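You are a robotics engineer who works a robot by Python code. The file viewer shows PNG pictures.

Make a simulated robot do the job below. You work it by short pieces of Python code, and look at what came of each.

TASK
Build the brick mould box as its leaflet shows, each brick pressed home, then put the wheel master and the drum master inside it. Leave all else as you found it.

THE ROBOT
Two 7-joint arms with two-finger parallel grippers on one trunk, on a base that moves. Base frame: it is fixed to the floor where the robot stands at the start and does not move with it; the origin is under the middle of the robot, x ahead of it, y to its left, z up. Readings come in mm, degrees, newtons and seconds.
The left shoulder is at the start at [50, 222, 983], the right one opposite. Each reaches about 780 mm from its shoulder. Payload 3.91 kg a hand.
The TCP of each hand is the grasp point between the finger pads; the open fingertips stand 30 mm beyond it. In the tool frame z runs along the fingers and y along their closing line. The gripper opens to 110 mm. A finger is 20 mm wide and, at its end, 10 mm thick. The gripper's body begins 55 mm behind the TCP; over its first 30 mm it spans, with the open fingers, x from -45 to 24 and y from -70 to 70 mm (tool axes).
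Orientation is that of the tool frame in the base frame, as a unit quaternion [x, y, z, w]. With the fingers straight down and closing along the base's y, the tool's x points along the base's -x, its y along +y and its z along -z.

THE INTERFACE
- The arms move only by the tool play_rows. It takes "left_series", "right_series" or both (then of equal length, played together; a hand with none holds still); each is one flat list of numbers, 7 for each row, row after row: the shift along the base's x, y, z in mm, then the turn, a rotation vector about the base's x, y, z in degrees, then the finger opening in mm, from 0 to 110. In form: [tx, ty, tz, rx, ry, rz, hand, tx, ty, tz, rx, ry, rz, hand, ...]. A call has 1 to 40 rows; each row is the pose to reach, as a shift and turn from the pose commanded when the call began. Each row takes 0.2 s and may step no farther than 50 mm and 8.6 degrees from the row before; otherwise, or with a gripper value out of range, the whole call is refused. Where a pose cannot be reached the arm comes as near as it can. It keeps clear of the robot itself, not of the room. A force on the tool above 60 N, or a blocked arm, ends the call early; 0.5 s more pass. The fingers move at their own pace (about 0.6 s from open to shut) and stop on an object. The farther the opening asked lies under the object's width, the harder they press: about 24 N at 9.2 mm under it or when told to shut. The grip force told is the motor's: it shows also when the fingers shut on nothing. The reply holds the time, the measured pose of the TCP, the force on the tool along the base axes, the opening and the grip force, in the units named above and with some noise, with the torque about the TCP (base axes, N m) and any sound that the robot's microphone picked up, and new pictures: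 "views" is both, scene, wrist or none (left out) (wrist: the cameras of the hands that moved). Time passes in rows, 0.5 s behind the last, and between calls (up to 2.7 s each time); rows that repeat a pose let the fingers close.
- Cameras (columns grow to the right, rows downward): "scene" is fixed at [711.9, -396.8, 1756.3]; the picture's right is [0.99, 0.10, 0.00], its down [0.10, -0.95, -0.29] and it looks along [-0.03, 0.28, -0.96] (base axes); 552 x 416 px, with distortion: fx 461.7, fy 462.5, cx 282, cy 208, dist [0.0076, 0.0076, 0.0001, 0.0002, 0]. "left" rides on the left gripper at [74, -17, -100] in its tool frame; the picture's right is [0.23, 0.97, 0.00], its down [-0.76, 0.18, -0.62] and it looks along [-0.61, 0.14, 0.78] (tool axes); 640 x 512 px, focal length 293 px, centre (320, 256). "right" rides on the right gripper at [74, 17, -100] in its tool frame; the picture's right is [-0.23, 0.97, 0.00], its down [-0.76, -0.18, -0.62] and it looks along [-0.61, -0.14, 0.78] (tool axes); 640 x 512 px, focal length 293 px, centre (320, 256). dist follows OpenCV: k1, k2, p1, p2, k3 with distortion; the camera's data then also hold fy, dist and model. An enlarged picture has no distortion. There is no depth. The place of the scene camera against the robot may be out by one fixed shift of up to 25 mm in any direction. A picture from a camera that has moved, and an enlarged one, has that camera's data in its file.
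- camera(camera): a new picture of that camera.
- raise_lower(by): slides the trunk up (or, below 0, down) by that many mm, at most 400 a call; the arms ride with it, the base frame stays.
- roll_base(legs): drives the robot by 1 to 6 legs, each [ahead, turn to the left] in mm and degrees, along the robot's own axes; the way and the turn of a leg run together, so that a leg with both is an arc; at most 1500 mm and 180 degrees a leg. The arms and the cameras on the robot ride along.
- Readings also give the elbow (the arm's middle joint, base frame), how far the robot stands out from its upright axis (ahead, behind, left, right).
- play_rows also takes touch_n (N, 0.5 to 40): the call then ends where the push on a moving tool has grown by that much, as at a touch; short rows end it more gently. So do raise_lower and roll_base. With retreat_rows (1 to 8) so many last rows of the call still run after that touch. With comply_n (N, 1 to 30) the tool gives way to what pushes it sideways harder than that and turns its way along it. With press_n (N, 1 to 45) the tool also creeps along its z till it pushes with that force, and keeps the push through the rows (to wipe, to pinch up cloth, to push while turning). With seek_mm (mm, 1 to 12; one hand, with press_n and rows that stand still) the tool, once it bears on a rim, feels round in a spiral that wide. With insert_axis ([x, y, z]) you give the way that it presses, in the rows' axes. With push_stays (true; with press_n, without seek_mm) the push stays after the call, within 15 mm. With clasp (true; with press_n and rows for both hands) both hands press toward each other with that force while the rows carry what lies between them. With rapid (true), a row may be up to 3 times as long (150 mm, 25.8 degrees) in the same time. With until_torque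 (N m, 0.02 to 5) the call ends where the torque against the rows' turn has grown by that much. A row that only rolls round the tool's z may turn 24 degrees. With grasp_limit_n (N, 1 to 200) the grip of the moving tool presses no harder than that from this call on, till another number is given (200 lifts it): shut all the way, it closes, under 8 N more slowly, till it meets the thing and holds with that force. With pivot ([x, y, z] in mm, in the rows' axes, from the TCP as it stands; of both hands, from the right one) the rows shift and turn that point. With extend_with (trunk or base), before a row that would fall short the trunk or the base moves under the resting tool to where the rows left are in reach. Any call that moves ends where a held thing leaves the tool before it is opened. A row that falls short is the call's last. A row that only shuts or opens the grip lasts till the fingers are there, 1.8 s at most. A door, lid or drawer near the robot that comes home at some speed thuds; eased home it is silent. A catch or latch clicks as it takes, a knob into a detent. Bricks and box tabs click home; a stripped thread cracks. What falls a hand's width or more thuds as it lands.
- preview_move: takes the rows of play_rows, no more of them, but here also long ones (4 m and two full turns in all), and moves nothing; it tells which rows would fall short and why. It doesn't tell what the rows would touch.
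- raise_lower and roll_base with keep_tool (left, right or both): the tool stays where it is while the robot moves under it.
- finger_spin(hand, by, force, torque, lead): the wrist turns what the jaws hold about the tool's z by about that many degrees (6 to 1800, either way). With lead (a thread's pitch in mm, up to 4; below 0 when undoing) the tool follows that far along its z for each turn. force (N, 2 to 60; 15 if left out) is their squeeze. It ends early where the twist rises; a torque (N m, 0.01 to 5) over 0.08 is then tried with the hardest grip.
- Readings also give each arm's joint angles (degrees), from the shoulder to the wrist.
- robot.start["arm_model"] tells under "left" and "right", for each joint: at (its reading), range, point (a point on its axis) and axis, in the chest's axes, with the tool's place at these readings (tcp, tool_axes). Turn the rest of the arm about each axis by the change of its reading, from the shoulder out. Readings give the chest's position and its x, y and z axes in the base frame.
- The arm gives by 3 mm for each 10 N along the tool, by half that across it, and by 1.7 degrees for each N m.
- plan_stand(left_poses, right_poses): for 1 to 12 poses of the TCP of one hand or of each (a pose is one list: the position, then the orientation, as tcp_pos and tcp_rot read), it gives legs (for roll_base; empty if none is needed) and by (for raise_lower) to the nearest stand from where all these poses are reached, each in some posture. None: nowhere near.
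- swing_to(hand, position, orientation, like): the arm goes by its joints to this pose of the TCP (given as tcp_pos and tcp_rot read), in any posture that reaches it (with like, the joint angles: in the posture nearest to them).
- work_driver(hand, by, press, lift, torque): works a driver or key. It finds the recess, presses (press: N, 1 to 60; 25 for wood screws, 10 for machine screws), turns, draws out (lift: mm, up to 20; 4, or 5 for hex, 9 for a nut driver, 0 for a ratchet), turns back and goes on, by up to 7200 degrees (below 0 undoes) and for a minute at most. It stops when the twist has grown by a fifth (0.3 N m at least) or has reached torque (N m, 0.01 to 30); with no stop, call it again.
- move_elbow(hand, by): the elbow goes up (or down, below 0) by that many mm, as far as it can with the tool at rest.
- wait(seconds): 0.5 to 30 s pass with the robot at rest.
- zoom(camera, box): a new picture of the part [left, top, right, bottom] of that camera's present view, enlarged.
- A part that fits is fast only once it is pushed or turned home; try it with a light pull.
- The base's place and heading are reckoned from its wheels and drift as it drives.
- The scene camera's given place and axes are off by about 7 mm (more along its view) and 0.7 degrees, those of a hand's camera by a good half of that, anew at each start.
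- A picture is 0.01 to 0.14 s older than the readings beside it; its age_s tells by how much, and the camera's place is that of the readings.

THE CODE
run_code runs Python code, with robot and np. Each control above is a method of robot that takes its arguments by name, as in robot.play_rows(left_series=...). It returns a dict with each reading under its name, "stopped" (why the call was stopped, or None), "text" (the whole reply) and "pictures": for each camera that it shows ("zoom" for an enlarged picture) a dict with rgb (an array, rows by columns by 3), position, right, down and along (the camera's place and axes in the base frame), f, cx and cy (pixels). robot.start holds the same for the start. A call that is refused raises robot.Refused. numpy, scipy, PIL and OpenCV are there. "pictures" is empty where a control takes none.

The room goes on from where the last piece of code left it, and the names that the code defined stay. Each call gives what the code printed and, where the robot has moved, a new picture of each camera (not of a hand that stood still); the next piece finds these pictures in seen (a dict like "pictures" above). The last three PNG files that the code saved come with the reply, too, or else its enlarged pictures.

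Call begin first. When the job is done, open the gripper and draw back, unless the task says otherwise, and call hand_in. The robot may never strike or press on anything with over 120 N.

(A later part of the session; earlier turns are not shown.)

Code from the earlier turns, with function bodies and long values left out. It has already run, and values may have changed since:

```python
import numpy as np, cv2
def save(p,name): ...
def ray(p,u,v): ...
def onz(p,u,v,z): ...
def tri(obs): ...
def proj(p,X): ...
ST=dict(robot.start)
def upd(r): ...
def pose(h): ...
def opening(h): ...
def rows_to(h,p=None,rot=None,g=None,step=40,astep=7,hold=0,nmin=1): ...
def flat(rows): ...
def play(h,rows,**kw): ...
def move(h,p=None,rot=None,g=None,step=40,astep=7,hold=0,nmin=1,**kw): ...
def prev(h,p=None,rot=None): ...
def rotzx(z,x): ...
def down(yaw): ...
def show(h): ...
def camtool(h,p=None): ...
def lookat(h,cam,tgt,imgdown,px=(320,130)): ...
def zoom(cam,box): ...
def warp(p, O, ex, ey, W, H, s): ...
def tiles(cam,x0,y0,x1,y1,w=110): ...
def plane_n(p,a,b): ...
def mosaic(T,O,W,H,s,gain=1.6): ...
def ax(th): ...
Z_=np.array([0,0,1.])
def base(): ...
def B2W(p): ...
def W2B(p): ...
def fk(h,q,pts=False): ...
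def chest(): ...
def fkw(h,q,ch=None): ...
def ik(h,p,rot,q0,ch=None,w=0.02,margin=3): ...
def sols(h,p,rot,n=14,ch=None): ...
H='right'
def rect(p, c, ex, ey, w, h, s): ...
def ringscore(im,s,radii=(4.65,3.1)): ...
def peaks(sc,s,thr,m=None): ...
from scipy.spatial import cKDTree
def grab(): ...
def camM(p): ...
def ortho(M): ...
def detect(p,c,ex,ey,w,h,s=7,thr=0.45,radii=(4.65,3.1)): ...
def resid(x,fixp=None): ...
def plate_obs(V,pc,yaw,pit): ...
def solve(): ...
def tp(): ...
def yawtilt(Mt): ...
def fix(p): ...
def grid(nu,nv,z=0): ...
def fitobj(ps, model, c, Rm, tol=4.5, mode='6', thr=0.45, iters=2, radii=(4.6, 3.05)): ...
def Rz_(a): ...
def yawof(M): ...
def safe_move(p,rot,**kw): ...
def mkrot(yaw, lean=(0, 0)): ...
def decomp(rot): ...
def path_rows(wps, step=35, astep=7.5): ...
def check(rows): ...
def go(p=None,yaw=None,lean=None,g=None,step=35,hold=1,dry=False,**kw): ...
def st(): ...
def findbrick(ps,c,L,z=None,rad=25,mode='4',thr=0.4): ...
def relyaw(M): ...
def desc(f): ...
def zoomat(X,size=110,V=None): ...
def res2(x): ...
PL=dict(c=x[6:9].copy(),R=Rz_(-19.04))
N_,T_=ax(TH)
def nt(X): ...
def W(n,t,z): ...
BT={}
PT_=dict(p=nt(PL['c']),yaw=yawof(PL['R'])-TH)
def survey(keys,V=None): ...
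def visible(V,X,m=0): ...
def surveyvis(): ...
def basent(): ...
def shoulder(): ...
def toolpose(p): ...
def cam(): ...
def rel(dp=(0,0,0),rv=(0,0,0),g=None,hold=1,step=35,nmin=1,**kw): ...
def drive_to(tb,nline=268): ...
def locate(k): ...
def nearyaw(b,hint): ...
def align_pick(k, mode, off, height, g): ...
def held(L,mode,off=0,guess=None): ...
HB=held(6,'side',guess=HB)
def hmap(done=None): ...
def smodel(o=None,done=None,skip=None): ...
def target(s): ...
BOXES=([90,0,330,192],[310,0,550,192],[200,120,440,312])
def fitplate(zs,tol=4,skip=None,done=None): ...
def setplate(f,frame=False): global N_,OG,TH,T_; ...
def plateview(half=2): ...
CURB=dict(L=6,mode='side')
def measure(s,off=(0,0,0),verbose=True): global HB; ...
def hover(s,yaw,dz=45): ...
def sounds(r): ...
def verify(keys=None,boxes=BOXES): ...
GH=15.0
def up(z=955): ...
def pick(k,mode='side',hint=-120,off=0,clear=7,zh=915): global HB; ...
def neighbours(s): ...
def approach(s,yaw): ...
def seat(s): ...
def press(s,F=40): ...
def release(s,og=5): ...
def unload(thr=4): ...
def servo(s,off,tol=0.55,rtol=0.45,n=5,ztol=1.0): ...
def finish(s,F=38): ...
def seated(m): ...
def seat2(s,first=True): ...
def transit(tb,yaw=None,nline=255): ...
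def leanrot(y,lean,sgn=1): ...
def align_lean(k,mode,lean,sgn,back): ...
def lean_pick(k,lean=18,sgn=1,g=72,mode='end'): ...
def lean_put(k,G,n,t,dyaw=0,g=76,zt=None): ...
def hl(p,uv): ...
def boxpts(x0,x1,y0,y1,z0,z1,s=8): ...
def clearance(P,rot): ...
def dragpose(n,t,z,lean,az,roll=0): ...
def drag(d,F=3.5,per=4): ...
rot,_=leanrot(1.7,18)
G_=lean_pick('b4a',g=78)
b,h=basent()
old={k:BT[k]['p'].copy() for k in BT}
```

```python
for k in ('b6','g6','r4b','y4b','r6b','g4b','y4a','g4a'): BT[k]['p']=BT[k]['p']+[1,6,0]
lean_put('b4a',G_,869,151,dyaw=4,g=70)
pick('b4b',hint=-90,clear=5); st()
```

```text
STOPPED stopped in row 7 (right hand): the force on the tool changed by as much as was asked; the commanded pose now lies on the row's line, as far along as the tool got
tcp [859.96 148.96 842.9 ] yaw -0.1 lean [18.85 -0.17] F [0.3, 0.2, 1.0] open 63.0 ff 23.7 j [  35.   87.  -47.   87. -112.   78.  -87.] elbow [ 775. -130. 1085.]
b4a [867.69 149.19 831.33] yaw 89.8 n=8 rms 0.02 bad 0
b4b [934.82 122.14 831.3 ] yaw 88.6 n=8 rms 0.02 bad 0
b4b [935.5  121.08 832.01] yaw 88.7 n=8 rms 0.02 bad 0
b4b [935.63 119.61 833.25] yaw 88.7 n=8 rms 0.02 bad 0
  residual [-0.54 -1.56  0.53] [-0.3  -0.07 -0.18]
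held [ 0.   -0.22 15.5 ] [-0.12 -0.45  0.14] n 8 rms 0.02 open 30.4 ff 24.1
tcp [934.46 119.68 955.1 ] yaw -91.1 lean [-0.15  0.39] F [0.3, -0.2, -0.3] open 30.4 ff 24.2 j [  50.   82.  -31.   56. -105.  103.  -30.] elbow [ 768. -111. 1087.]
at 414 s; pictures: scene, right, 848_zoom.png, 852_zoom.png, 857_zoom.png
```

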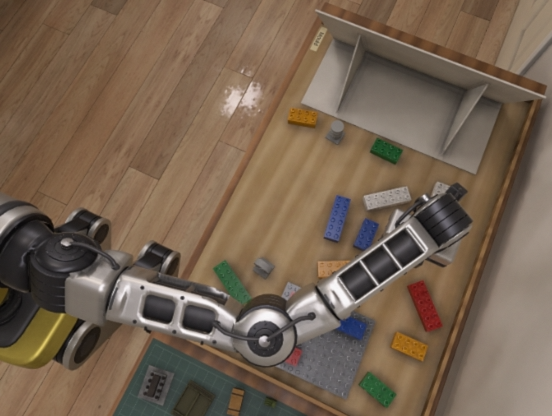

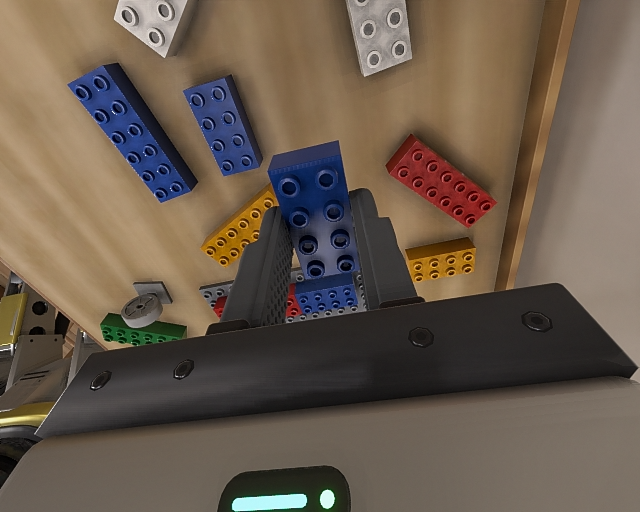

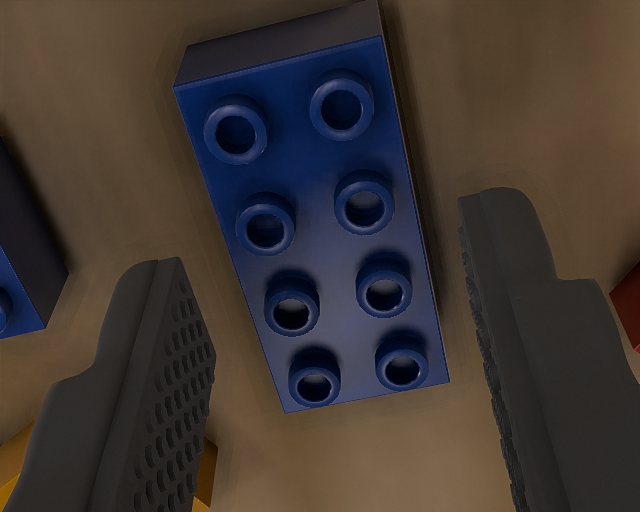

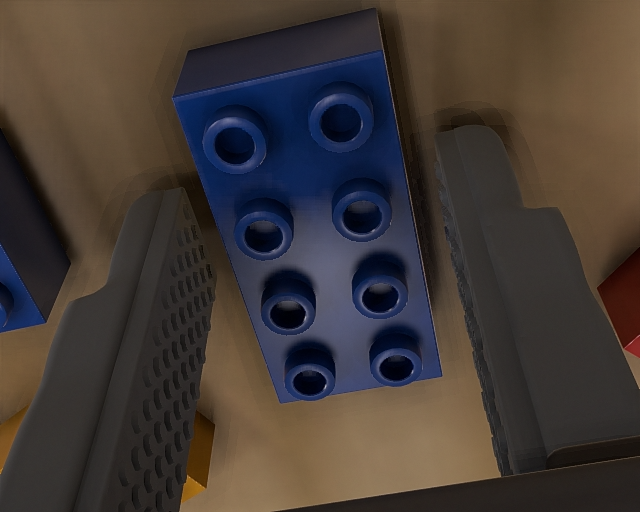

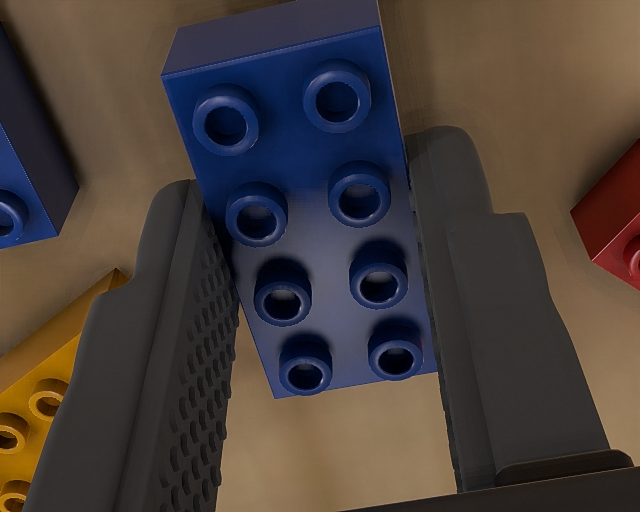

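```python
def refind(yaw=None,show=True):
    y=decomp(pose(H)[1])[0] if yaw is None else yaw
    xt=mkrot(y).as_matrix()[:,0]
    go(np.r_[(PL['c']+xt*10)[:2],965+10*hmap().max()],y,(0,0))
    zs=[fix(zoom(H,b)) for b in BOXES]; m=smodel(zs[0]['position']); res=[]
    P={}
    for zl in np.unique(m[:,2]):
        X=np.vstack([detect(p,PL['c']+zl*Z_,PL['R'][:,0],-PL['R'][:,1],250,220,s=6)[0] for p in zs]); P[zl]=cKDTree(((X-PL['c'])@PL['R'])[:,:2])
    for a in (-2,-1,0,1,2):
      mm=m@Rz_(a).T
      for du in np.arange(-24,25,1.5):
        for dv in np.arange(-24,25,1.5):
            sc=sum(np.clip(1-(P[zl].query(mm[m[:,2]==zl][:,:2]+[du,dv])[0]/3)**2,0,1).sum() for zl in P); res.append((sc,du,dv,a))
    res.sort(reverse=True); b=res[0]; sec=next(r for r in res if np.hypot(r[1]-b[1],r[2]-b[2])>8)
    print('refind best',np.round(b,1),'next',np.round(sec,1))
    PL['c']=PL['c']+PL['R']@[b[1],b[2],0]; PL['R']=PL['R']@Rz_(b[3])
    f=fitplate(zs,tol=3); print(desc(f)); setplate(f)
    V=cam(); im=V['rgb'].copy(); im=cv2.resize(im,None,fx=2,fy=2,interpolation=cv2.INTER_CUBIC)
    for uv in proj(V,PL['c']+m@PL['R'].T): cv2.circle(im,(int(uv[0]*2),int(uv[1]*2)),2,(255,0,255),-1)
    if show: save(im[:700,200:1100],'a.png')
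    return b[0]-sec[0]
transit(-270); refind(-90); st()
```

```text
base (array([ 255.42, -271.93]), np.float64(91.70418976481074)) None shoulder [ 476.9  -212.39 1103.08]
tcp [774.12 -91.49 963.3 ] yaw -88.8 lean [ 0.03 -0.16] F [-0.4, 0.3, -0.5] open 30.4 ff 23.7 j [ 51. 136. -67. 121. -69.  72. -13.] elbow [ 698. -359. 1237.]
refind best [82.6  0.   3.  -1. ] next [68.1 16.5  3.  -1. ]
[854.78 -83.96 818.97] yaw 0.1 n=89 rms 0.08 bad 0
tcp [851.26 -75.25 974.7 ] yaw -90.0 lean [-0.03  0.16] F [0.0, -0.7, -1.3] open 30.4 ff 24.1 j [ 48. 129. -65. 101. -67.  76. -23.] elbow [ 724. -328. 1223.]
at 419 s; pictures: scene, right, left, a.png
```

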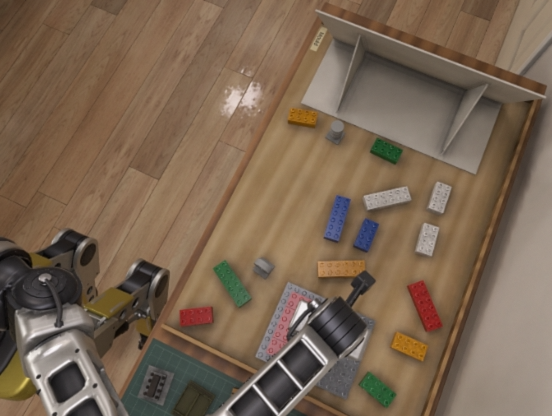

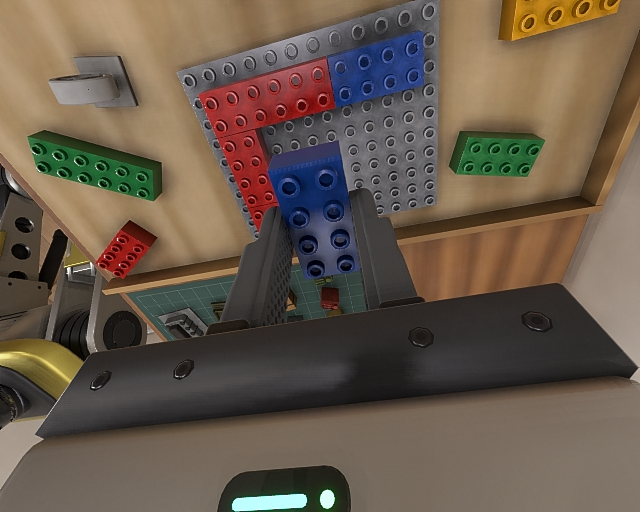

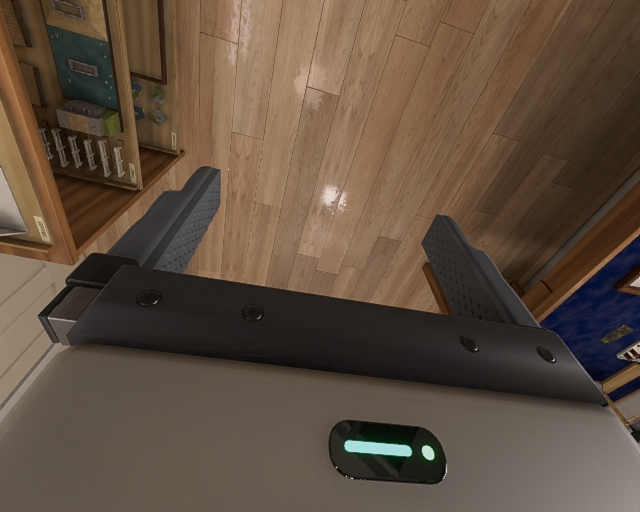

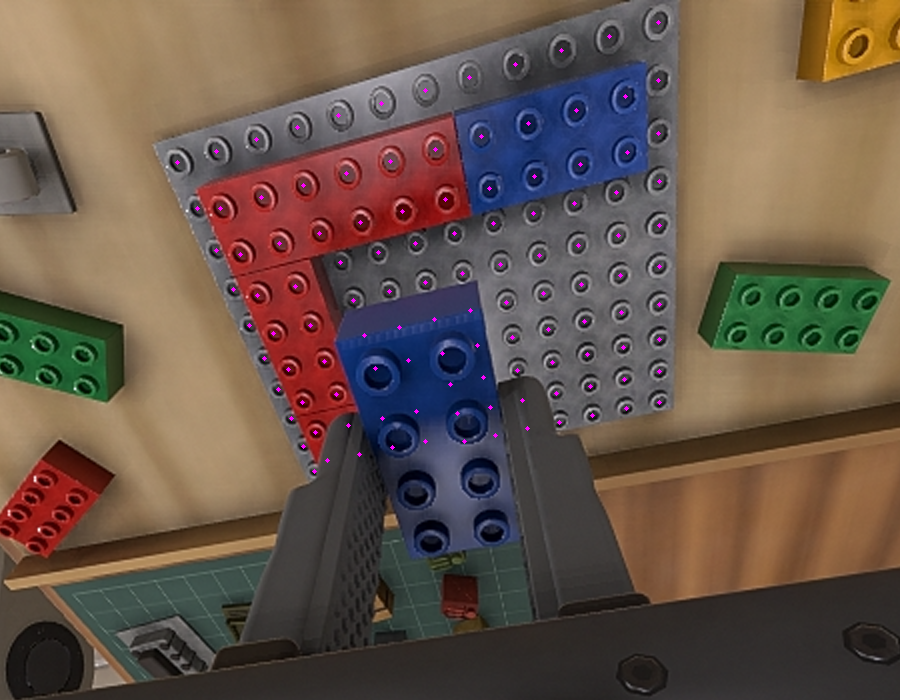

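```python
PT_['p']=nt(PL['c']); setplate(PL|{},True)
def place(s,yaw,F=None):
    approach(s,yaw)
    if not seat2(s): raise RuntimeError('not seated')
    if not finish(s,F or (40 if CURB['L']==6 else 34)): raise RuntimeError('not home')
place('F',-90)
pick('b6',hint=-80,clear=6); st()
place('E',0); st()
```

```text
away [ 0. -1.  0.] True False
 F: err [ 0.89  0.36 46.87] rot [-0.39 -0.21 -0.23] plate [855.15 -84.88] 0.90 n 45 8 inhand [ 0.07 -0.23 15.46] F [0.5, -0.6, 0.1]
 F: err [ 0.04 -3.86 28.5 ] rot [ 0.1  -0.01  0.27] plate [855.71 -84.43] 0.94 n 39 8 inhand [ 0.09 -0.22 15.43] F [0.6, 0.6, 0.2]
 F: err [ 1.   -3.47  9.48] rot [ 0.03 -0.    0.3 ] plate [853.72 -83.87] 0.86 n 37 8 inhand [ 0.06 -0.24 15.47] F [-0.1, 0.4, 0.1]
 F: err [-0.66  0.15  8.07] rot [0.07 0.02 0.28] plate [854.88 -85.15] 0.87 n 35 8 inhand [ 0.06 -0.23 15.48] F [0.0, 0.2, 0.2]
 F: err [-0.28 -0.81  7.84] rot [0.05 0.05 0.29] plate [853.9  -84.76] 0.89 n 36 8 inhand [ 0.06 -0.23 15.47] F [-0.3, -0.7, 0.0]
STOPPED stopped in row 6 (right hand): the force on the tool changed by as much as was asked; the commanded pose now lies on the row's line, as far along as the tool got
 F: err [-0.   -0.14  3.24] rot [ 0.07 -0.01  0.09] plate [853.63 -84.8 ] 0.98 n 37 8 inhand [ 0.06 -0.23 15.47] F [-0.1, -0.1, 0.3]
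press ['heard: click'] [-4.5, 1.1, 32.3]
 F: err [ 0.02 -0.   -0.09] rot [-0.17  0.02  0.02] plate [855.71 -84.14] 1.26 n 27 8 inhand [ 0.13 -0.18 13.75] F [-1.2, 0.5, 2.7]
plate [853.97 -84.34 819.84] yaw 1.2 n=34 rms 0.06 bad 0
   F err [-0.03 -0.05 -0.2 ] rot [-0.24  0.1   0.02] n 8
b6 [796.49 157.71 831.19] yaw -83.0 n=12 rms 0.01 bad 0
b6 [796.47 157.18 832.5 ] yaw -83.0 n=12 rms 0.03 bad 0
b6 [796.51 156.41 830.82] yaw -83.0 n=12 rms 0.04 bad 0
  residual [-0.45  0.61  0.41] [-0.04  0.08 -0.18]
held [ 0.61 -0.2  14.19] [ 0.12 -0.07  0.19] n 12 rms 0.04 open 30.2 ff 23.7
tcp [793.98 156.9  953.1 ] yaw -82.9 lean [0.16 0.04] F [-0.2, 0.4, -0.3] open 30.2 ff 24.3 j [  51.   72.  -28.   74. -109.  110.  -12.] elbow [ 754. -115. 1051.]
away [ 1. -1.  0.] True False
 E: err [-2.48  1.32 49.09] rot [-0.56  0.17 -0.33] plate [856.62 -84.01] 1.33 n 42 12 inhand [ 0.68 -0.1  13.98] F [0.5, -0.8, 0.4]
 E: err [ 4.1  -3.87 28.42] rot [ 0.17 -0.05  0.19] plate [855.98 -83.64] 1.25 n 32 12 inhand [ 0.69 -0.1  13.95] F [0.4, -0.3, -0.6]
 E: err [ 4.26 -4.02  8.73] rot [0.17 0.04 0.17] plate [854.42 -85.3 ] 1.27 n 25 12 inhand [ 0.72 -0.08 13.9 ] F [-0.1, -0.7, 0.1]
 E: err [-0.37 -0.76  7.65] rot [ 0.2  -0.05  0.18] plate [855.63 -84.99] 1.23 n 30 12 inhand [ 0.72 -0.09 13.92] F [-0.2, -0.1, -1.4]
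 E: err [ 0.04 -0.74  7.91] rot [ 0.22 -0.01  0.17] plate [855.5  -84.89] 1.25 n 29 12 inhand [ 0.71 -0.09 13.93] F [-0.8, 0.1, 0.1]
STOPPED stopped in row 5 (right hand): the force on the tool changed by as much as was asked; the commanded pose now lies on the row's line, as far along as the tool got
 E: err [-0.1  -0.03  3.6 ] rot [ 0.24 -0.09  0.01] plate [856.11 -85.43] 1.39 n 31 12 inhand [ 0.72 -0.08 13.9 ] F [0.3, -0.4, -0.4]
press ['heard: click'] [-3.9, 0.3, 39.8]
 E: err [-0.01 -0.05  0.1 ] rot [ 0.3   0.06 -0.02] plate [855.32 -83.68] 1.47 n 28 12 inhand [ 0.73 -0.05 11.88] F [0.9, -0.3, 1.9]
plate [854.49 -86.   818.58] yaw 1.3 n=30 rms 0.05 bad 0
   E err [ 0.08 -0.06  0.02] rot [ 0.19  0.   -0.02] n 11
tcp [ 888.62 -132.16  882.6 ] yaw 1.6 lean [-0.04  0.22] F [-0.4, -0.7, 0.6] open 41.5 ff 0.1 j [  55.  128.  -88.   97.  -71.   63. -124.] elbow [ 734. -343. 1198.]
at 457 s; pictures: scene, right, 965_zoom.png, 966_zoom.png, 967_zoom.png
```

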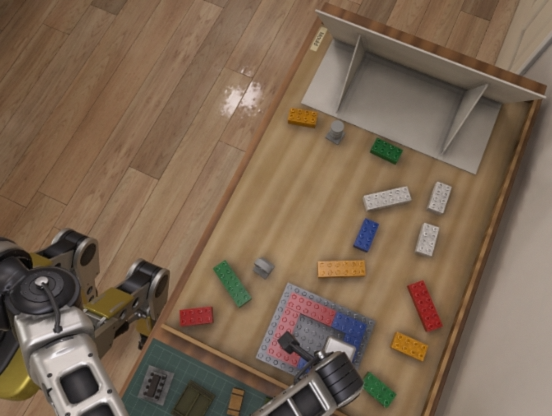

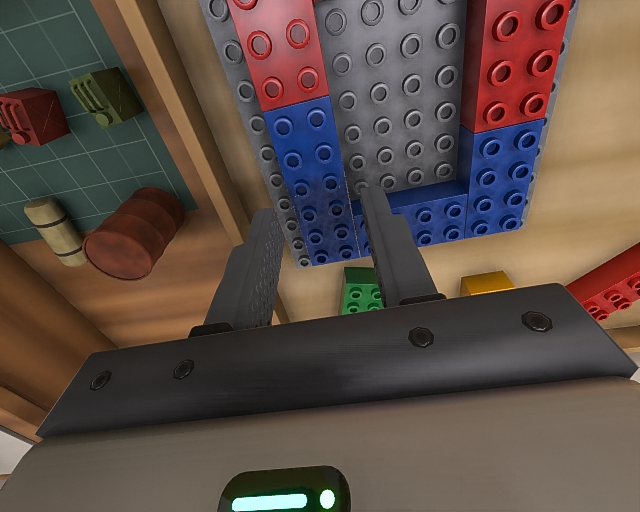

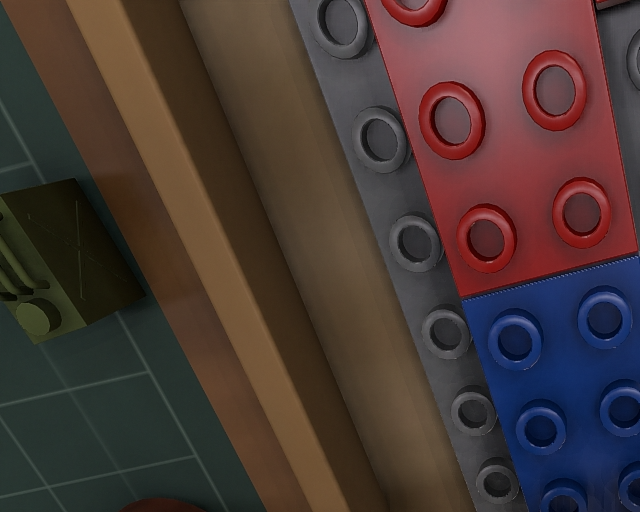

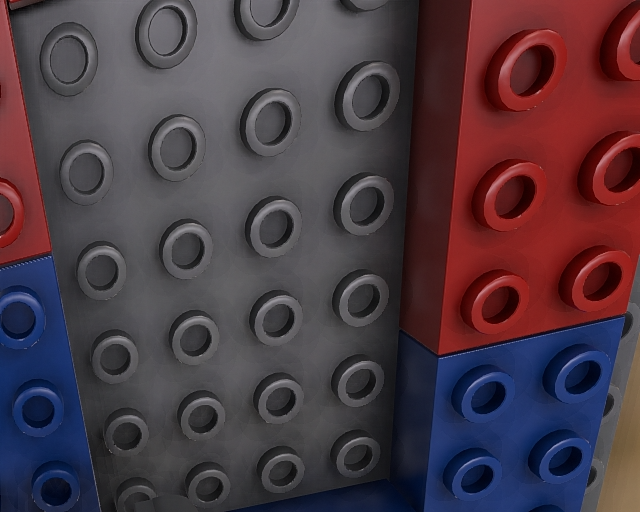

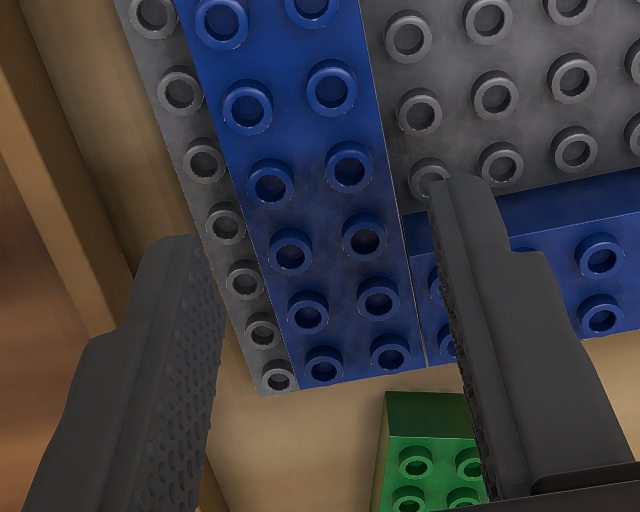

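```python
def pick(k,mode='side',hint=-120,off=0,clear=7,zh=915,via=None,zt=None):
    global HB
    zt=zt or ZT_
    L=BT[k]['L']; w=(32 if mode=='side' else L*16); g=min(110,w+2*clear)
    up(zt); y=nearyaw(BT[k]['yaw']+(90 if mode=='end' else 0),hint)
    p=W(*BT[k]['p'][:2],zt)-mkrot(y).as_matrix()[:,0]*off
    v=np.zeros(3) if via is None else via[0]*N_+via[1]*T_
    go(p+v,y,(0,0),g=g,hold=0); go(np.r_[(p+v)[:2],zh])
    if via is not None: go(np.r_[p[:2],zh],step=15,touch_n=4)
    dp,rv=align_pick(k,mode,off,34,g); rel(dp,rv,hold=2)
    dp,rv=align_pick(k,mode,off,GH,g)
    if np.linalg.norm(dp[:2])>1 or np.abs(rv).max()>0.5: rel([dp[0],dp[1],0],rv)
    r=rel([0,0,dp[2]],nmin=4,touch_n=5)
    if r['stopped']: raise RuntimeError('touched on the way down')
    dp,rv=align_pick(k,mode,off,GH,g); print('  residual',dp,rv)
    if np.abs(dp).max()>0.8: rel(dp)
    rel(g=0,hold=3); assert w-4<ST[H+'_opening']<w+2,ST[H+'_opening']
    rel([0,0,38],nmin=2); HB=held(L,mode,off); assert HB is not None
    if via is not None: rel(v)
    up(zt); CURB.update(L=L,mode=mode,w=w,k=k); del BT[k]
ZT_=955
transit(-180); refind(-90)
for y in (13.8,-166.2):
    for z_ in (847,890): print(y,z_,clearance(W(635,342,z_),mkrot(y)))
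go(W(720,230,965),-120,(0,10)); st()
V=cam(); BT['g4a']['yaw']=0
for k in ('y4a','g4a'):
    try: locate(k)
    except AssertionError: pass
```

```text
base (array([ 255.65, -178.51]), np.float64(92.41819255131406)) None shoulder [ 473.33 -115.81 1101.68]
tcp [775.22  -8.28 964.4 ] yaw 1.4 lean [ 0.04 -0.22] F [0.7, -0.3, 0.1] open 41.5 ff 0.0 j [  51.  139.  -69.  121.  -68.   71. -106.] elbow [ 689. -270. 1241.]
refind best [97.8  0.   1.5  0. ] next [71.  0. 18.  0.]
[854.16 -84.14 819.38] yaw 1.3 n=94 rms 0.08 bad 7
13.8 847 {'body': {'panel': 81, 'gusset': 31, 'nmax': 695, 'zmin': 902}, 'back': {'panel': 63, 'gusset': 34, 'nmax': 697, 'zmin': 932}, 'cam': {'panel': 104, 'gusset': 118, 'nmax': 602, 'zmin': 932}, 'wrist': {'panel': 39, 'gusset': 71, 'nmax': 690, 'zmin': 977}}
13.8 890 {'body': {'panel': 61, 'gusset': 38, 'nmax': 695, 'zmin': 945}, 'back': {'panel': 44, 'gusset': 46, 'nmax': 697, 'zmin': 975}, 'cam': {'panel': 86, 'gusset': 128, 'nmax': 602, 'zmin': 975}, 'wrist': {'panel': 39, 'gusset': 86, 'nmax': 690, 'zmin': 1020}}
-166.2 847 {'body': {'panel': 85, 'gusset': 52, 'nmax': 675, 'zmin': 902}, 'back': {'panel': 65, 'gusset': 41, 'nmax': 690, 'zmin': 932}, 'cam': {'panel': 103, 'gusset': 69, 'nmax': 740, 'zmin': 932}, 'wrist': {'panel': 39, 'gusset': 71, 'nmax': 690, 'zmin': 977}}
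-166.2 890 {'body': {'panel': 66, 'gusset': 58, 'nmax': 675, 'zmin': 945}, 'back': {'panel': 46, 'gusset': 52, 'nmax': 690, 'zmin': 975}, 'cam': {'panel': 83, 'gusset': 86, 'nmax': 740, 'zmin': 975}, 'wrist': {'panel': 39, 'gusset': 86, 'nmax': 690, 'zmin': 1020}}
tcp [719.08 230.19 965.5 ] yaw -120.0 lean [-0.2   9.78] F [0.2, -0.6, 0.6] open 41.5 ff 0.2 j [-10. 132. -19. 101. -48.  49.  28.] elbow [ 698.  -53. 1292.]
y4a [632.71 343.1  832.9 ] yaw 13.8 n=8 rms 0.01 bad 0
g4a None
at 467 s; pictures: scene, right, left, a.png
```

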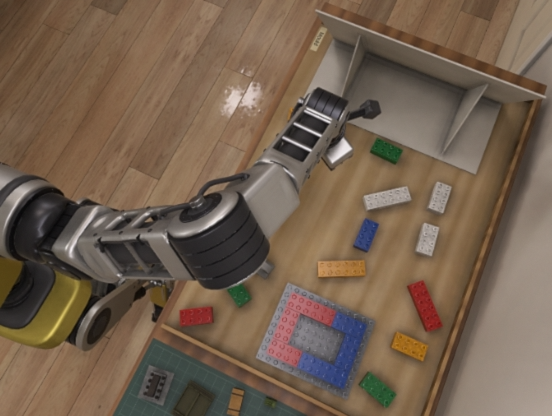

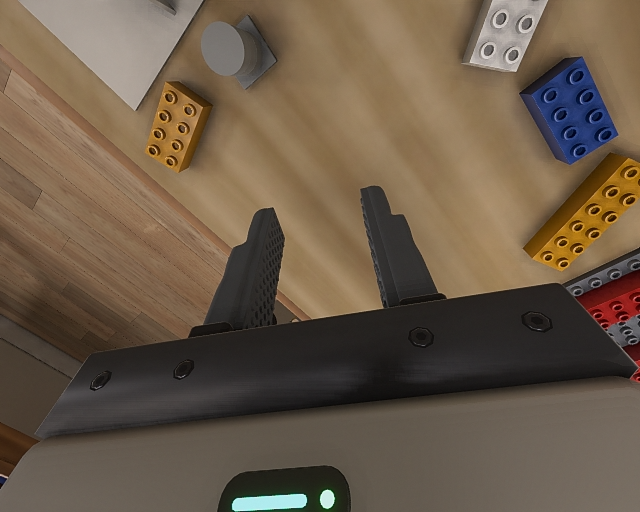

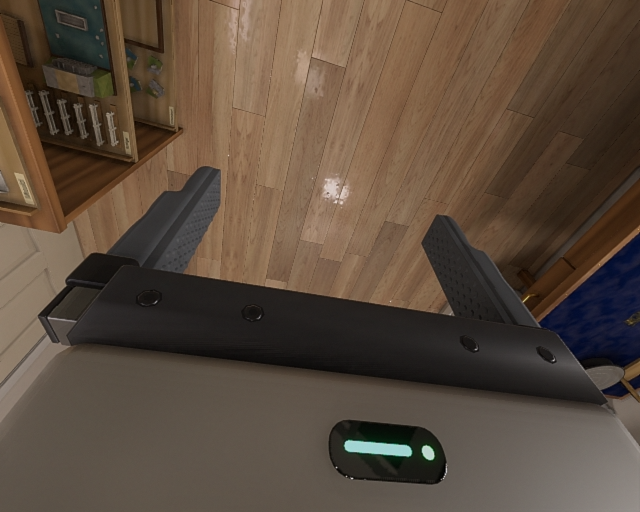

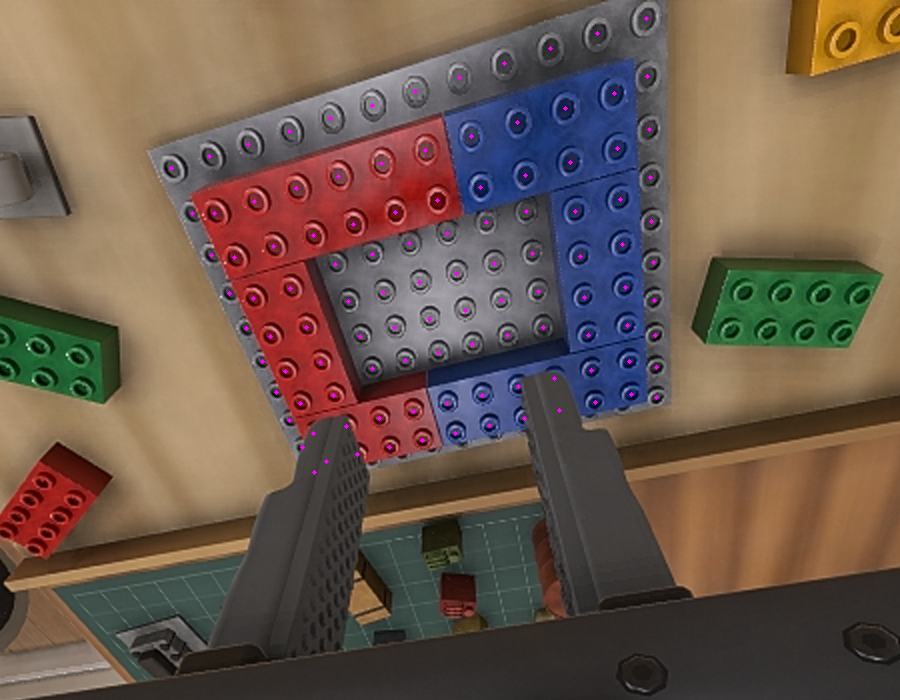

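```python
pick('y4a',hint=-166,clear=5,zh=890,via=(0,-80)); st()
go(W(760,100,955),-110,(0,0),hold=0)
place('G',-90); st()
```

```text
y4a [634.11 344.44 832.27] yaw 13.9 n=8 rms 0.03 bad 0
y4a [633.03 343.13 832.93] yaw 13.7 n=8 rms 0.04 bad 0
y4a [633.77 344.28 831.33] yaw 13.7 n=8 rms 0.02 bad 0
  residual [ 0.45 -0.47 -0.52] [ 0.1  -0.08 -0.18]
held [ 0.37 -0.14 15.25] [0.03 0.14 0.18] n 8 rms 0.02 open 30.6 ff 24.0
tcp [632.89 264.37 954.4 ] yaw -166.0 lean [-0.22 -0.07] F [0.4, -0.5, -0.4] open 30.6 ff 23.7 j [-29. 132.   8.  98. -53.  62.  92.] elbow [ 689.    8. 1270.]
away [0. 0. 0.] False False
 G: err [-1.67  2.02 49.69] rot [-0.37 -0.31 -0.05] plate [855.39 -83.62] 1.26 n 45 8 inhand [ 0.47 -0.16 15.3 ] F [0.9, -0.5, -0.2]
 G: err [ 0.63 -1.67 12.43] rot [ 0.   -0.1  -0.08] plate [854.2  -83.96] 1.47 n 36 8 inhand [ 0.44 -0.16 15.35] F [-0.4, 0.6, 0.0]
 G: err [-0.63  1.11  8.51] rot [ 0.05 -0.11 -0.1 ] plate [854.35 -85.18] 1.34 n 32 8 inhand [ 0.44 -0.17 15.35] F [0.3, 0.1, -0.9]
 G: err [-0.13  0.25  7.43] rot [ 0.06 -0.11 -0.08] plate [855.32 -84.43] 1.33 n 33 8 inhand [ 0.44 -0.17 15.35] F [0.4, 0.4, 0.6]
STOPPED stopped in row 5 (right hand): the force on the tool changed by as much as was asked; the commanded pose now lies on the row's line, as far along as the tool got
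 G: err [ 0.   -0.17  3.27] rot [-0.01 -0.15  0.1 ] plate [854.26 -84.39] 1.13 n 31 8 inhand [ 0.44 -0.17 15.35] F [0.4, -0.2, 0.4]
press ['heard: click'] [-0.5, 1.2, 30.3]
 G: err [-0.   -0.09 -0.14] rot [-0.22 -0.11  0.1 ] plate [854.58 -84.04] 1.17 n 28 8 inhand [ 0.54 -0.09 13.32] F [0.6, 0.8, 1.8]
plate [852.6  -84.29 819.16] yaw 1.3 n=26 rms 0.05 bad 0
   G err [ 0.07 -0.11 -0.21] rot [-0.22  0.02  0.07] n 8
tcp [789.13 -57.56 902.9 ] yaw -88.6 lean [0.03 0.25] F [-0.2, 0.0, 0.2] open 41.7 ff 0.0 j [ 48. 142. -85. 122. -71.  55. -24.] elbow [ 677. -270. 1251.]
at 494 s; pictures: scene, right, 1042_zoom.png, 1043_zoom.png, 1044_zoom.png
```

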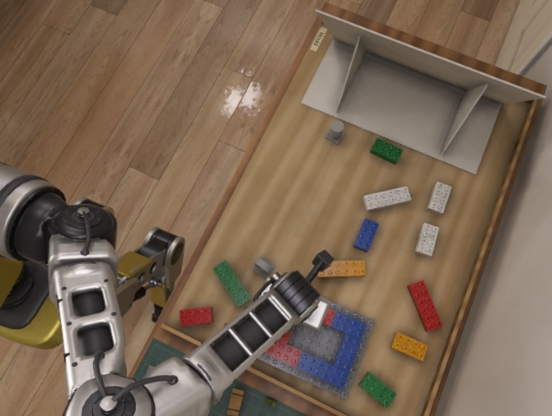

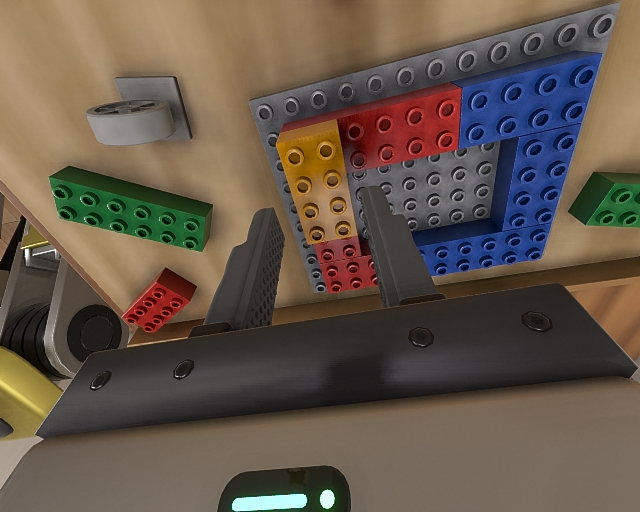

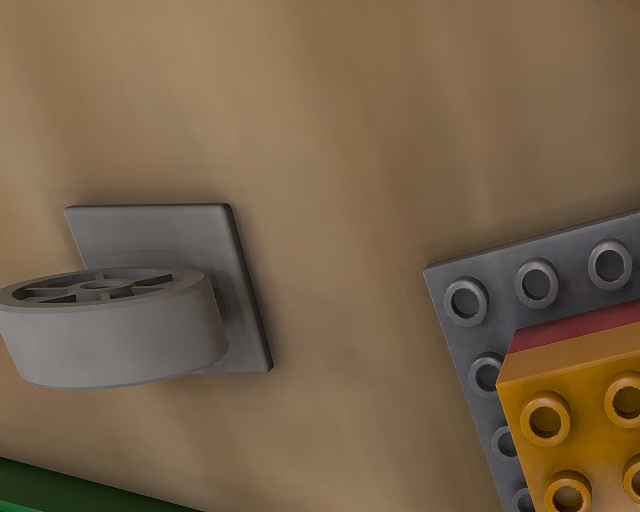

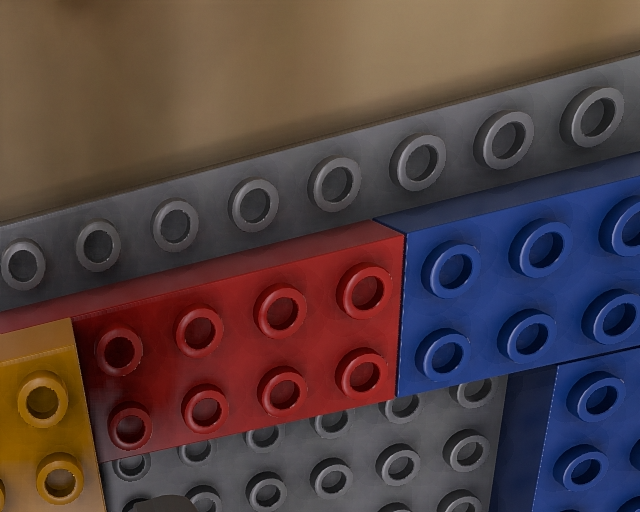

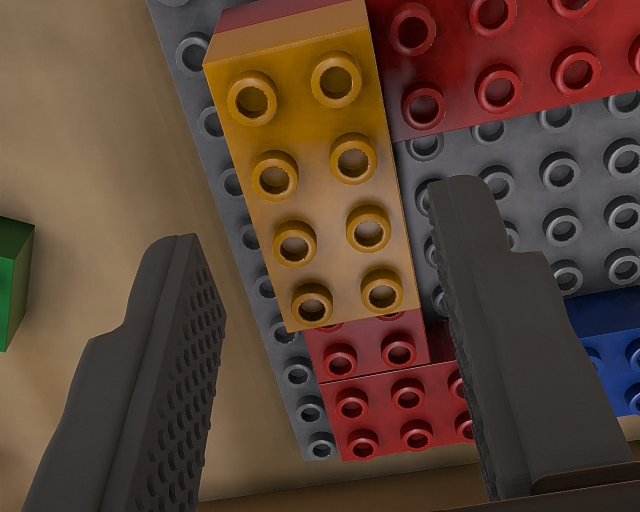

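```python
pick('w6',hint=-140,clear=6); st()
place('I',-180); st()
pick('y4b',hint=-180,off=13.5,clear=6); st()
place('H_',-90); st()
```

```text
w6 [875.42 243.19 832.12] yaw 37.7 n=12 rms 0.01 bad 0
w6 [875.82 243.09 832.62] yaw 37.7 n=12 rms 0.03 bad 0
w6 [877.02 243.76 831.92] yaw 37.7 n=12 rms 0.03 bad 0
  residual [ 1.45  0.72 -0.42] [ 0.08 -0.1   0.02]
held [-0.12 -0.17 15.31] [ 0.06  0.06 -0.04] n 12 rms 0.03 open 30.5 ff 23.6
tcp [875.98 241.77 952.1 ] yaw -142.4 lean [-0.04 -0.16] F [0.3, -0.6, -0.8] open 30.5 ff 24.0 j [  55.   67.  -18.   54. -125.  112.   26.] elbow [ 744.    4. 1048.]
away [1. 0. 0.] True False
 I: err [-1.09  1.95 47.42] rot [0.13 0.14 0.21] plate [854.37 -85.49] 1.27 n 47 12 inhand [ 0.08 -0.17 15.27] F [-0.2, -0.4, 0.8]
 I: err [ 2.67 -0.56 27.92] rot [-0.13 -0.56  0.21] plate [855.2 -85.2] 1.28 n 46 12 inhand [ 0.09 -0.16 15.27] F [-0.3, 0.2, -1.0]
 I: err [1.8  0.29 8.74] rot [-0.08 -0.56  0.14] plate [854.   -85.35] 1.23 n 39 12 inhand [ 0.08 -0.17 15.28] F [0.4, 0.3, 0.0]
 I: err [1.95 0.09 8.6 ] rot [ 0.12  0.1  -0.36] plate [854.37 -85.03] 1.20 n 39 12 inhand [ 0.08 -0.17 15.27] F [-0.5, -0.8, -0.3]
 I: err [0.06 0.08 8.24] rot [ 0.16  0.15 -0.36] plate [854.33 -85.36] 1.27 n 39 12 inhand [ 0.08 -0.17 15.28] F [-0.4, -1.2, -0.3]
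STOPPED stopped in row 5 (right hand): the force on the tool changed by as much as was asked; the commanded pose now lies on the row's line, as far along as the tool got
 I: err [ 0.04 -0.1   3.55] rot [0.22 0.1  0.04] plate [853.12 -84.5 ] 0.79 n 37 12 inhand [ 0.07 -0.17 15.29] F [-0.1, 0.7, 1.0]
press ['heard: click'] [-3.6, -0.8, 30.9]
Traceback (most recent call last):
  File "code78", line 6, in place
    if not finish(s,F or (40 if CURB['L']==6 else 34)): raise RuntimeError('not home')
           ~~~~~~^^^^^^^^^^^^^^^^^^^^^^^^^^^^^^^^^^^^^
  File "code60", line 10, in finish
    e,re,snd=press(s,F)
             ~~~~~^^^^^
  File "code58", line 41, in press
    unload(); dp,rv,e,re=measure(s); return e,re,snd
                         ~~~~~~~^^^
  File "code52", line 10, in measure
    fb=fitobj(zs,grid(L,2),P+Mt@HB[0],Mt@HB[1],tol=4,mode='6'); assert fb and fb['n']>=L*2-3,desc(fb)
                                                                       ^^^^^^^^^^^^^^^^^^^^^
AssertionError: None
at 516 s; pictures: scene, right, 1096_zoom.png, 1097_zoom.png, 1098_zoom.png
```

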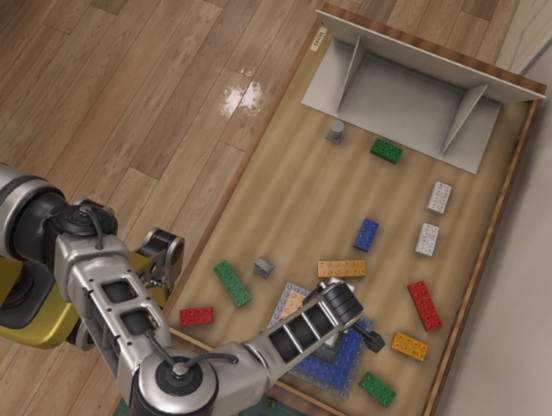

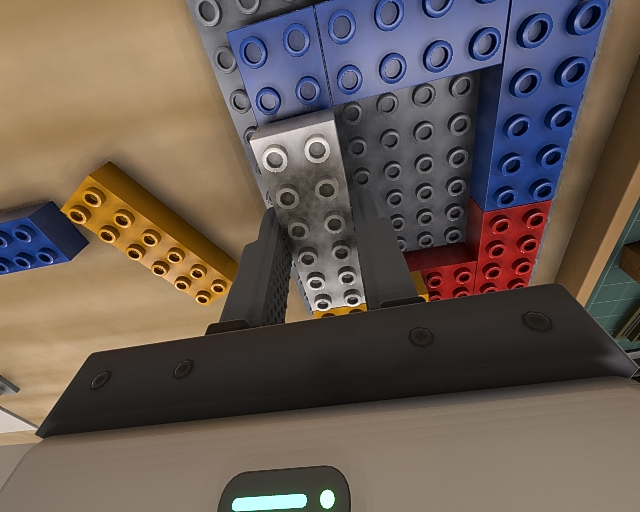

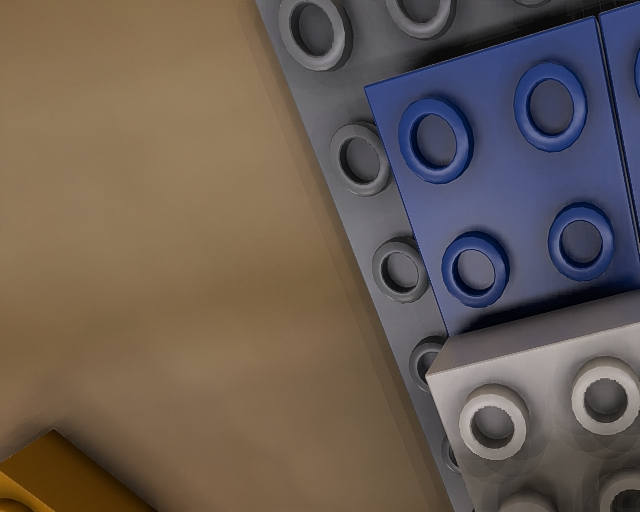

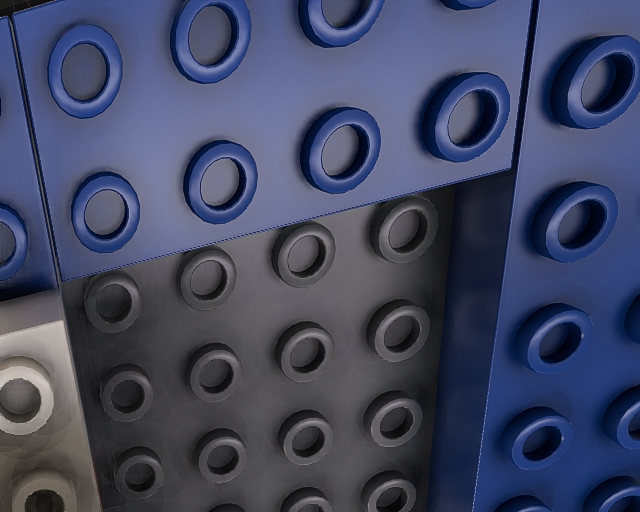

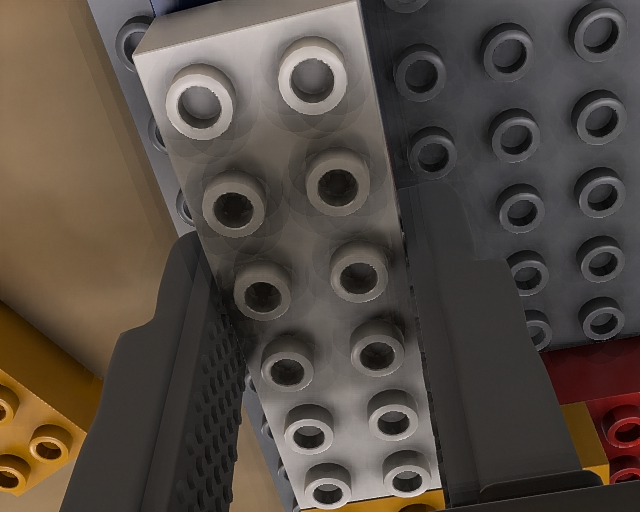

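```python
def rehb(s):
    global HB
    tg,ty,L=target(s); P,Mt=toolpose(cam()); Rb=Mt@HB[1]
    HB=(Mt.T@(PL['c']+PL['R']@(tg+[0,0,1])-P),HB[1])
def press(s,F=40,n=6):
    r=play(H,[[0,0,0,0,0,0,0]]*n,press_n=F); snd=[l for l in sounds(r) if 'heard' in l]; print('press',snd,r[H+'_contact_force'])
    unload(); rehb(s); dp,rv,e,re=measure(s); return e,re,snd
rehb('I'); dp,rv,e,re=measure('I'); st()
if abs(e[2])<0.5 and np.abs(re).max()<0.6: release('I')
```

```text
I: err [ 0.03 -0.04  0.08] rot [0.27 0.11 0.01] plate [853.12 -85.63] 0.77 n 31 11 inhand [-0.49 -0.24  6.94] F [-1.9, -0.4, 3.8]
tcp [853.11 -37.29 864.6 ] yaw -179.2 lean [0.16 0.38] F [-1.9, -0.4, 3.8] open 31.2 ff 23.7 j [ 43. 130. -88. 105. -66.  50.  58.] elbow [ 721. -227. 1231.]
plate [852.75 -85.86 818.9 ] yaw 0.7 n=21 rms 0.05 bad 1
   I err [ 0.    0.08 -0.17] rot [-0.01  0.08  0.03] n 11
at 519 s; pictures: scene, right, 1106_zoom.png, 1107_zoom.png, 1108_zoom.png
```

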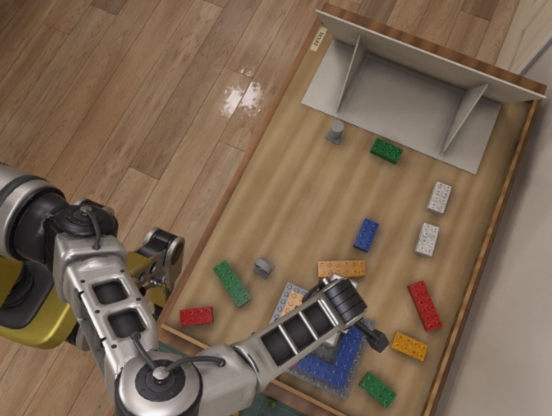

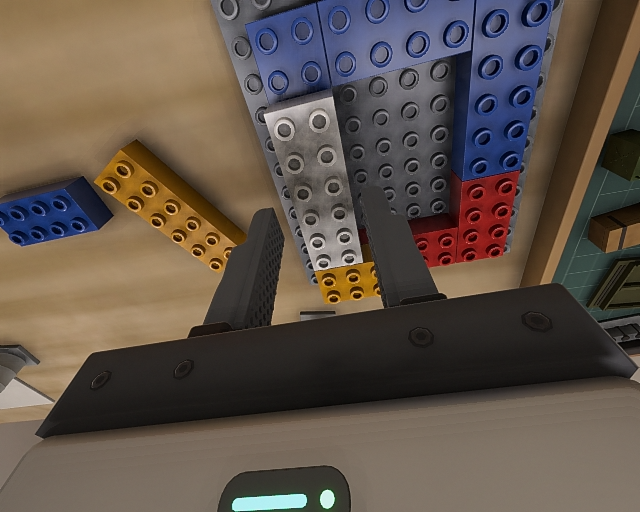

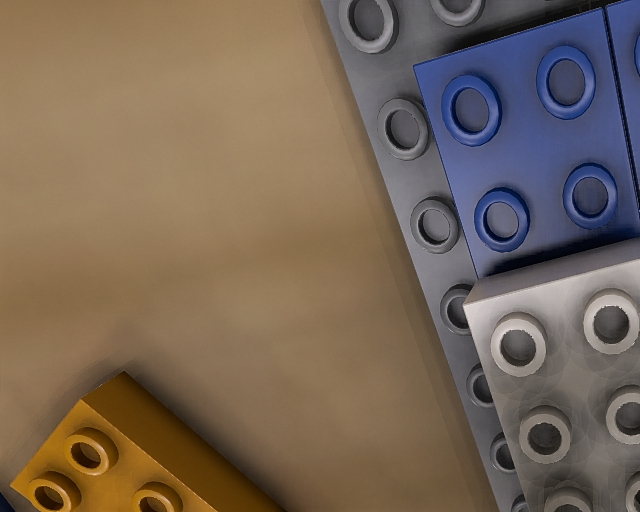

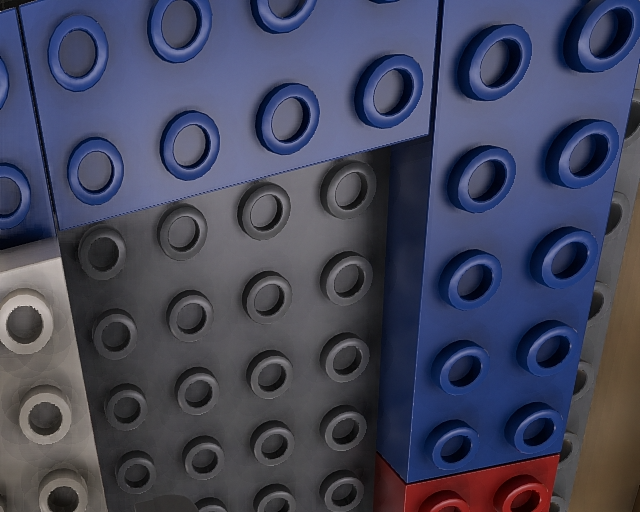

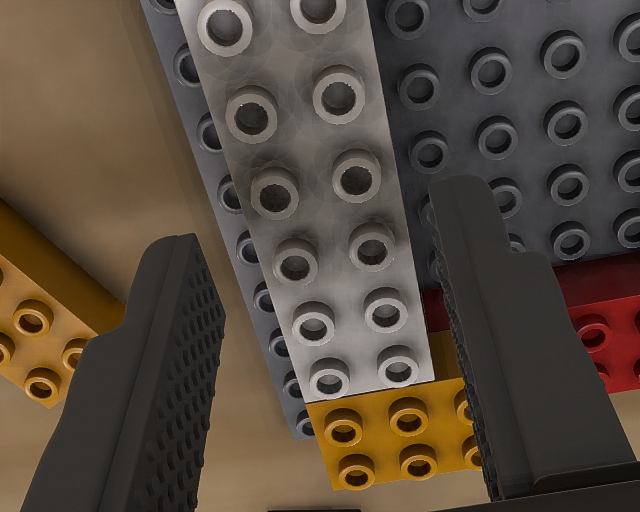

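```python
def place(s,yaw,F=None):
    approach(s,yaw)
    if not seat2(s): raise RuntimeError('not seated')
    F=F or (36 if CURB['L']==6 else 31)
    if not finish(s,F) and not finish(s,F+5): raise RuntimeError('not home')
pick('y4b',hint=-180,off=13.5,clear=6); st()
place('H_',-90); st()
```

```text
y4b [1024.9   -20.44  831.43] yaw 1.1 n=8 rms 0.02 bad 0
y4b [1023.58  -20.98  831.55] yaw 1.1 n=8 rms 0.03 bad 0
y4b [1024.48  -20.85  831.56] yaw 1.0 n=8 rms 0.02 bad 0
  residual [-0.52 -0.91  0.9 ] [ 0.13 -0.32  0.02]
held [13.99 -0.18 15.01] [ 0.01  0.02 -0.14] n 8 rms 0.03 open 30.5 ff 24.1
tcp [1011.3   -23.18  955.8 ] yaw -179.1 lean [-0.18 -0.27] F [0.1, 0.0, -1.2] open 30.5 ff 23.7 j [ 37. 113. -69.  50. -57.  81.  30.] elbow [ 761. -156. 1182.]
away [1. 0. 0.] True False
 H_: err [-1.48 -0.6  48.06] rot [-0.14  0.22  0.28] plate [854.2  -84.46] 0.63 n 38 8 inhand [13.98 -0.18 15.07] F [-0.7, 0.1, -0.1]
 H_: err [ 4.11 -0.91 28.79] rot [-0.1   0.22  0.31] plate [852.69 -84.41] 0.70 n 34 8 inhand [13.98 -0.19 15.07] F [0.5, 0.7, -0.8]
 H_: err [ 5.11 -1.24  9.35] rot [-0.14  0.3   0.25] plate [853.22 -84.2 ] 0.62 n 28 8 inhand [13.98 -0.19 15.08] F [0.4, 0.0, 0.7]
 H_: err [-0.19  0.44  7.69] rot [-0.12  0.25  0.26] plate [853.58 -84.56] 0.61 n 33 8 inhand [13.97 -0.19 15.09] F [0.1, -0.4, 0.4]
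 H_: err [-0.17  0.36  7.8 ] rot [-0.14  0.27  0.27] plate [853.56 -84.6 ] 0.61 n 33 8 inhand [13.97 -0.19 15.1 ] F [-0.2, -0.4, -0.3]
 H_: err [-0.19  0.41  7.77] rot [-0.13  0.27  0.27] plate [853.59 -84.65] 0.61 n 33 8 inhand [13.97 -0.18 15.09] F [-0.2, -0.5, -0.2]
 H_: err [-0.2   0.4   7.76] rot [-0.13  0.27  0.27] plate [853.6  -84.64] 0.61 n 33 8 inhand [13.97 -0.19 15.09] F [0.7, -0.2, -0.5]
STOPPED stopped in row 5 (right hand): the force on the tool changed by as much as was asked; the commanded pose now lies on the row's line, as far along as the tool got
 H_: err [ 0.04 -0.08  3.14] rot [-0.09  0.11  0.05] plate [853.82 -84.87] 0.70 n 27 8 inhand [13.97 -0.18 15.09] F [-0.2, -0.5, 0.5]
press [] [-2.2, -2.1, 30.1]
 H_: err [ 0.02 -0.21 -0.02] rot [0.21 0.09 0.01] plate [854.28 -85.43] 0.71 n 25 8 inhand [13.92 -0.15 14.98] F [-1.1, -0.2, 3.4]
plate [854.64 -84.93 818.87] yaw 0.8 n=21 rms 0.05 bad 0
   H_ err [ 0.02 -0.29 -0.07] rot [ 0.2  0.1 -0. ] n 7
tcp [916.42 -66.51 903.4 ] yaw -89.4 lean [0.38 0.16] F [-0.3, 0.5, -0.2] open 41.6 ff 0.0 j [ 56. 130. -88.  90. -67.  67. -43.] elbow [ 721. -255. 1198.]
at 544 s; pictures: scene, right, 1174_zoom.png, 1175_zoom.png, 1176_zoom.png
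```

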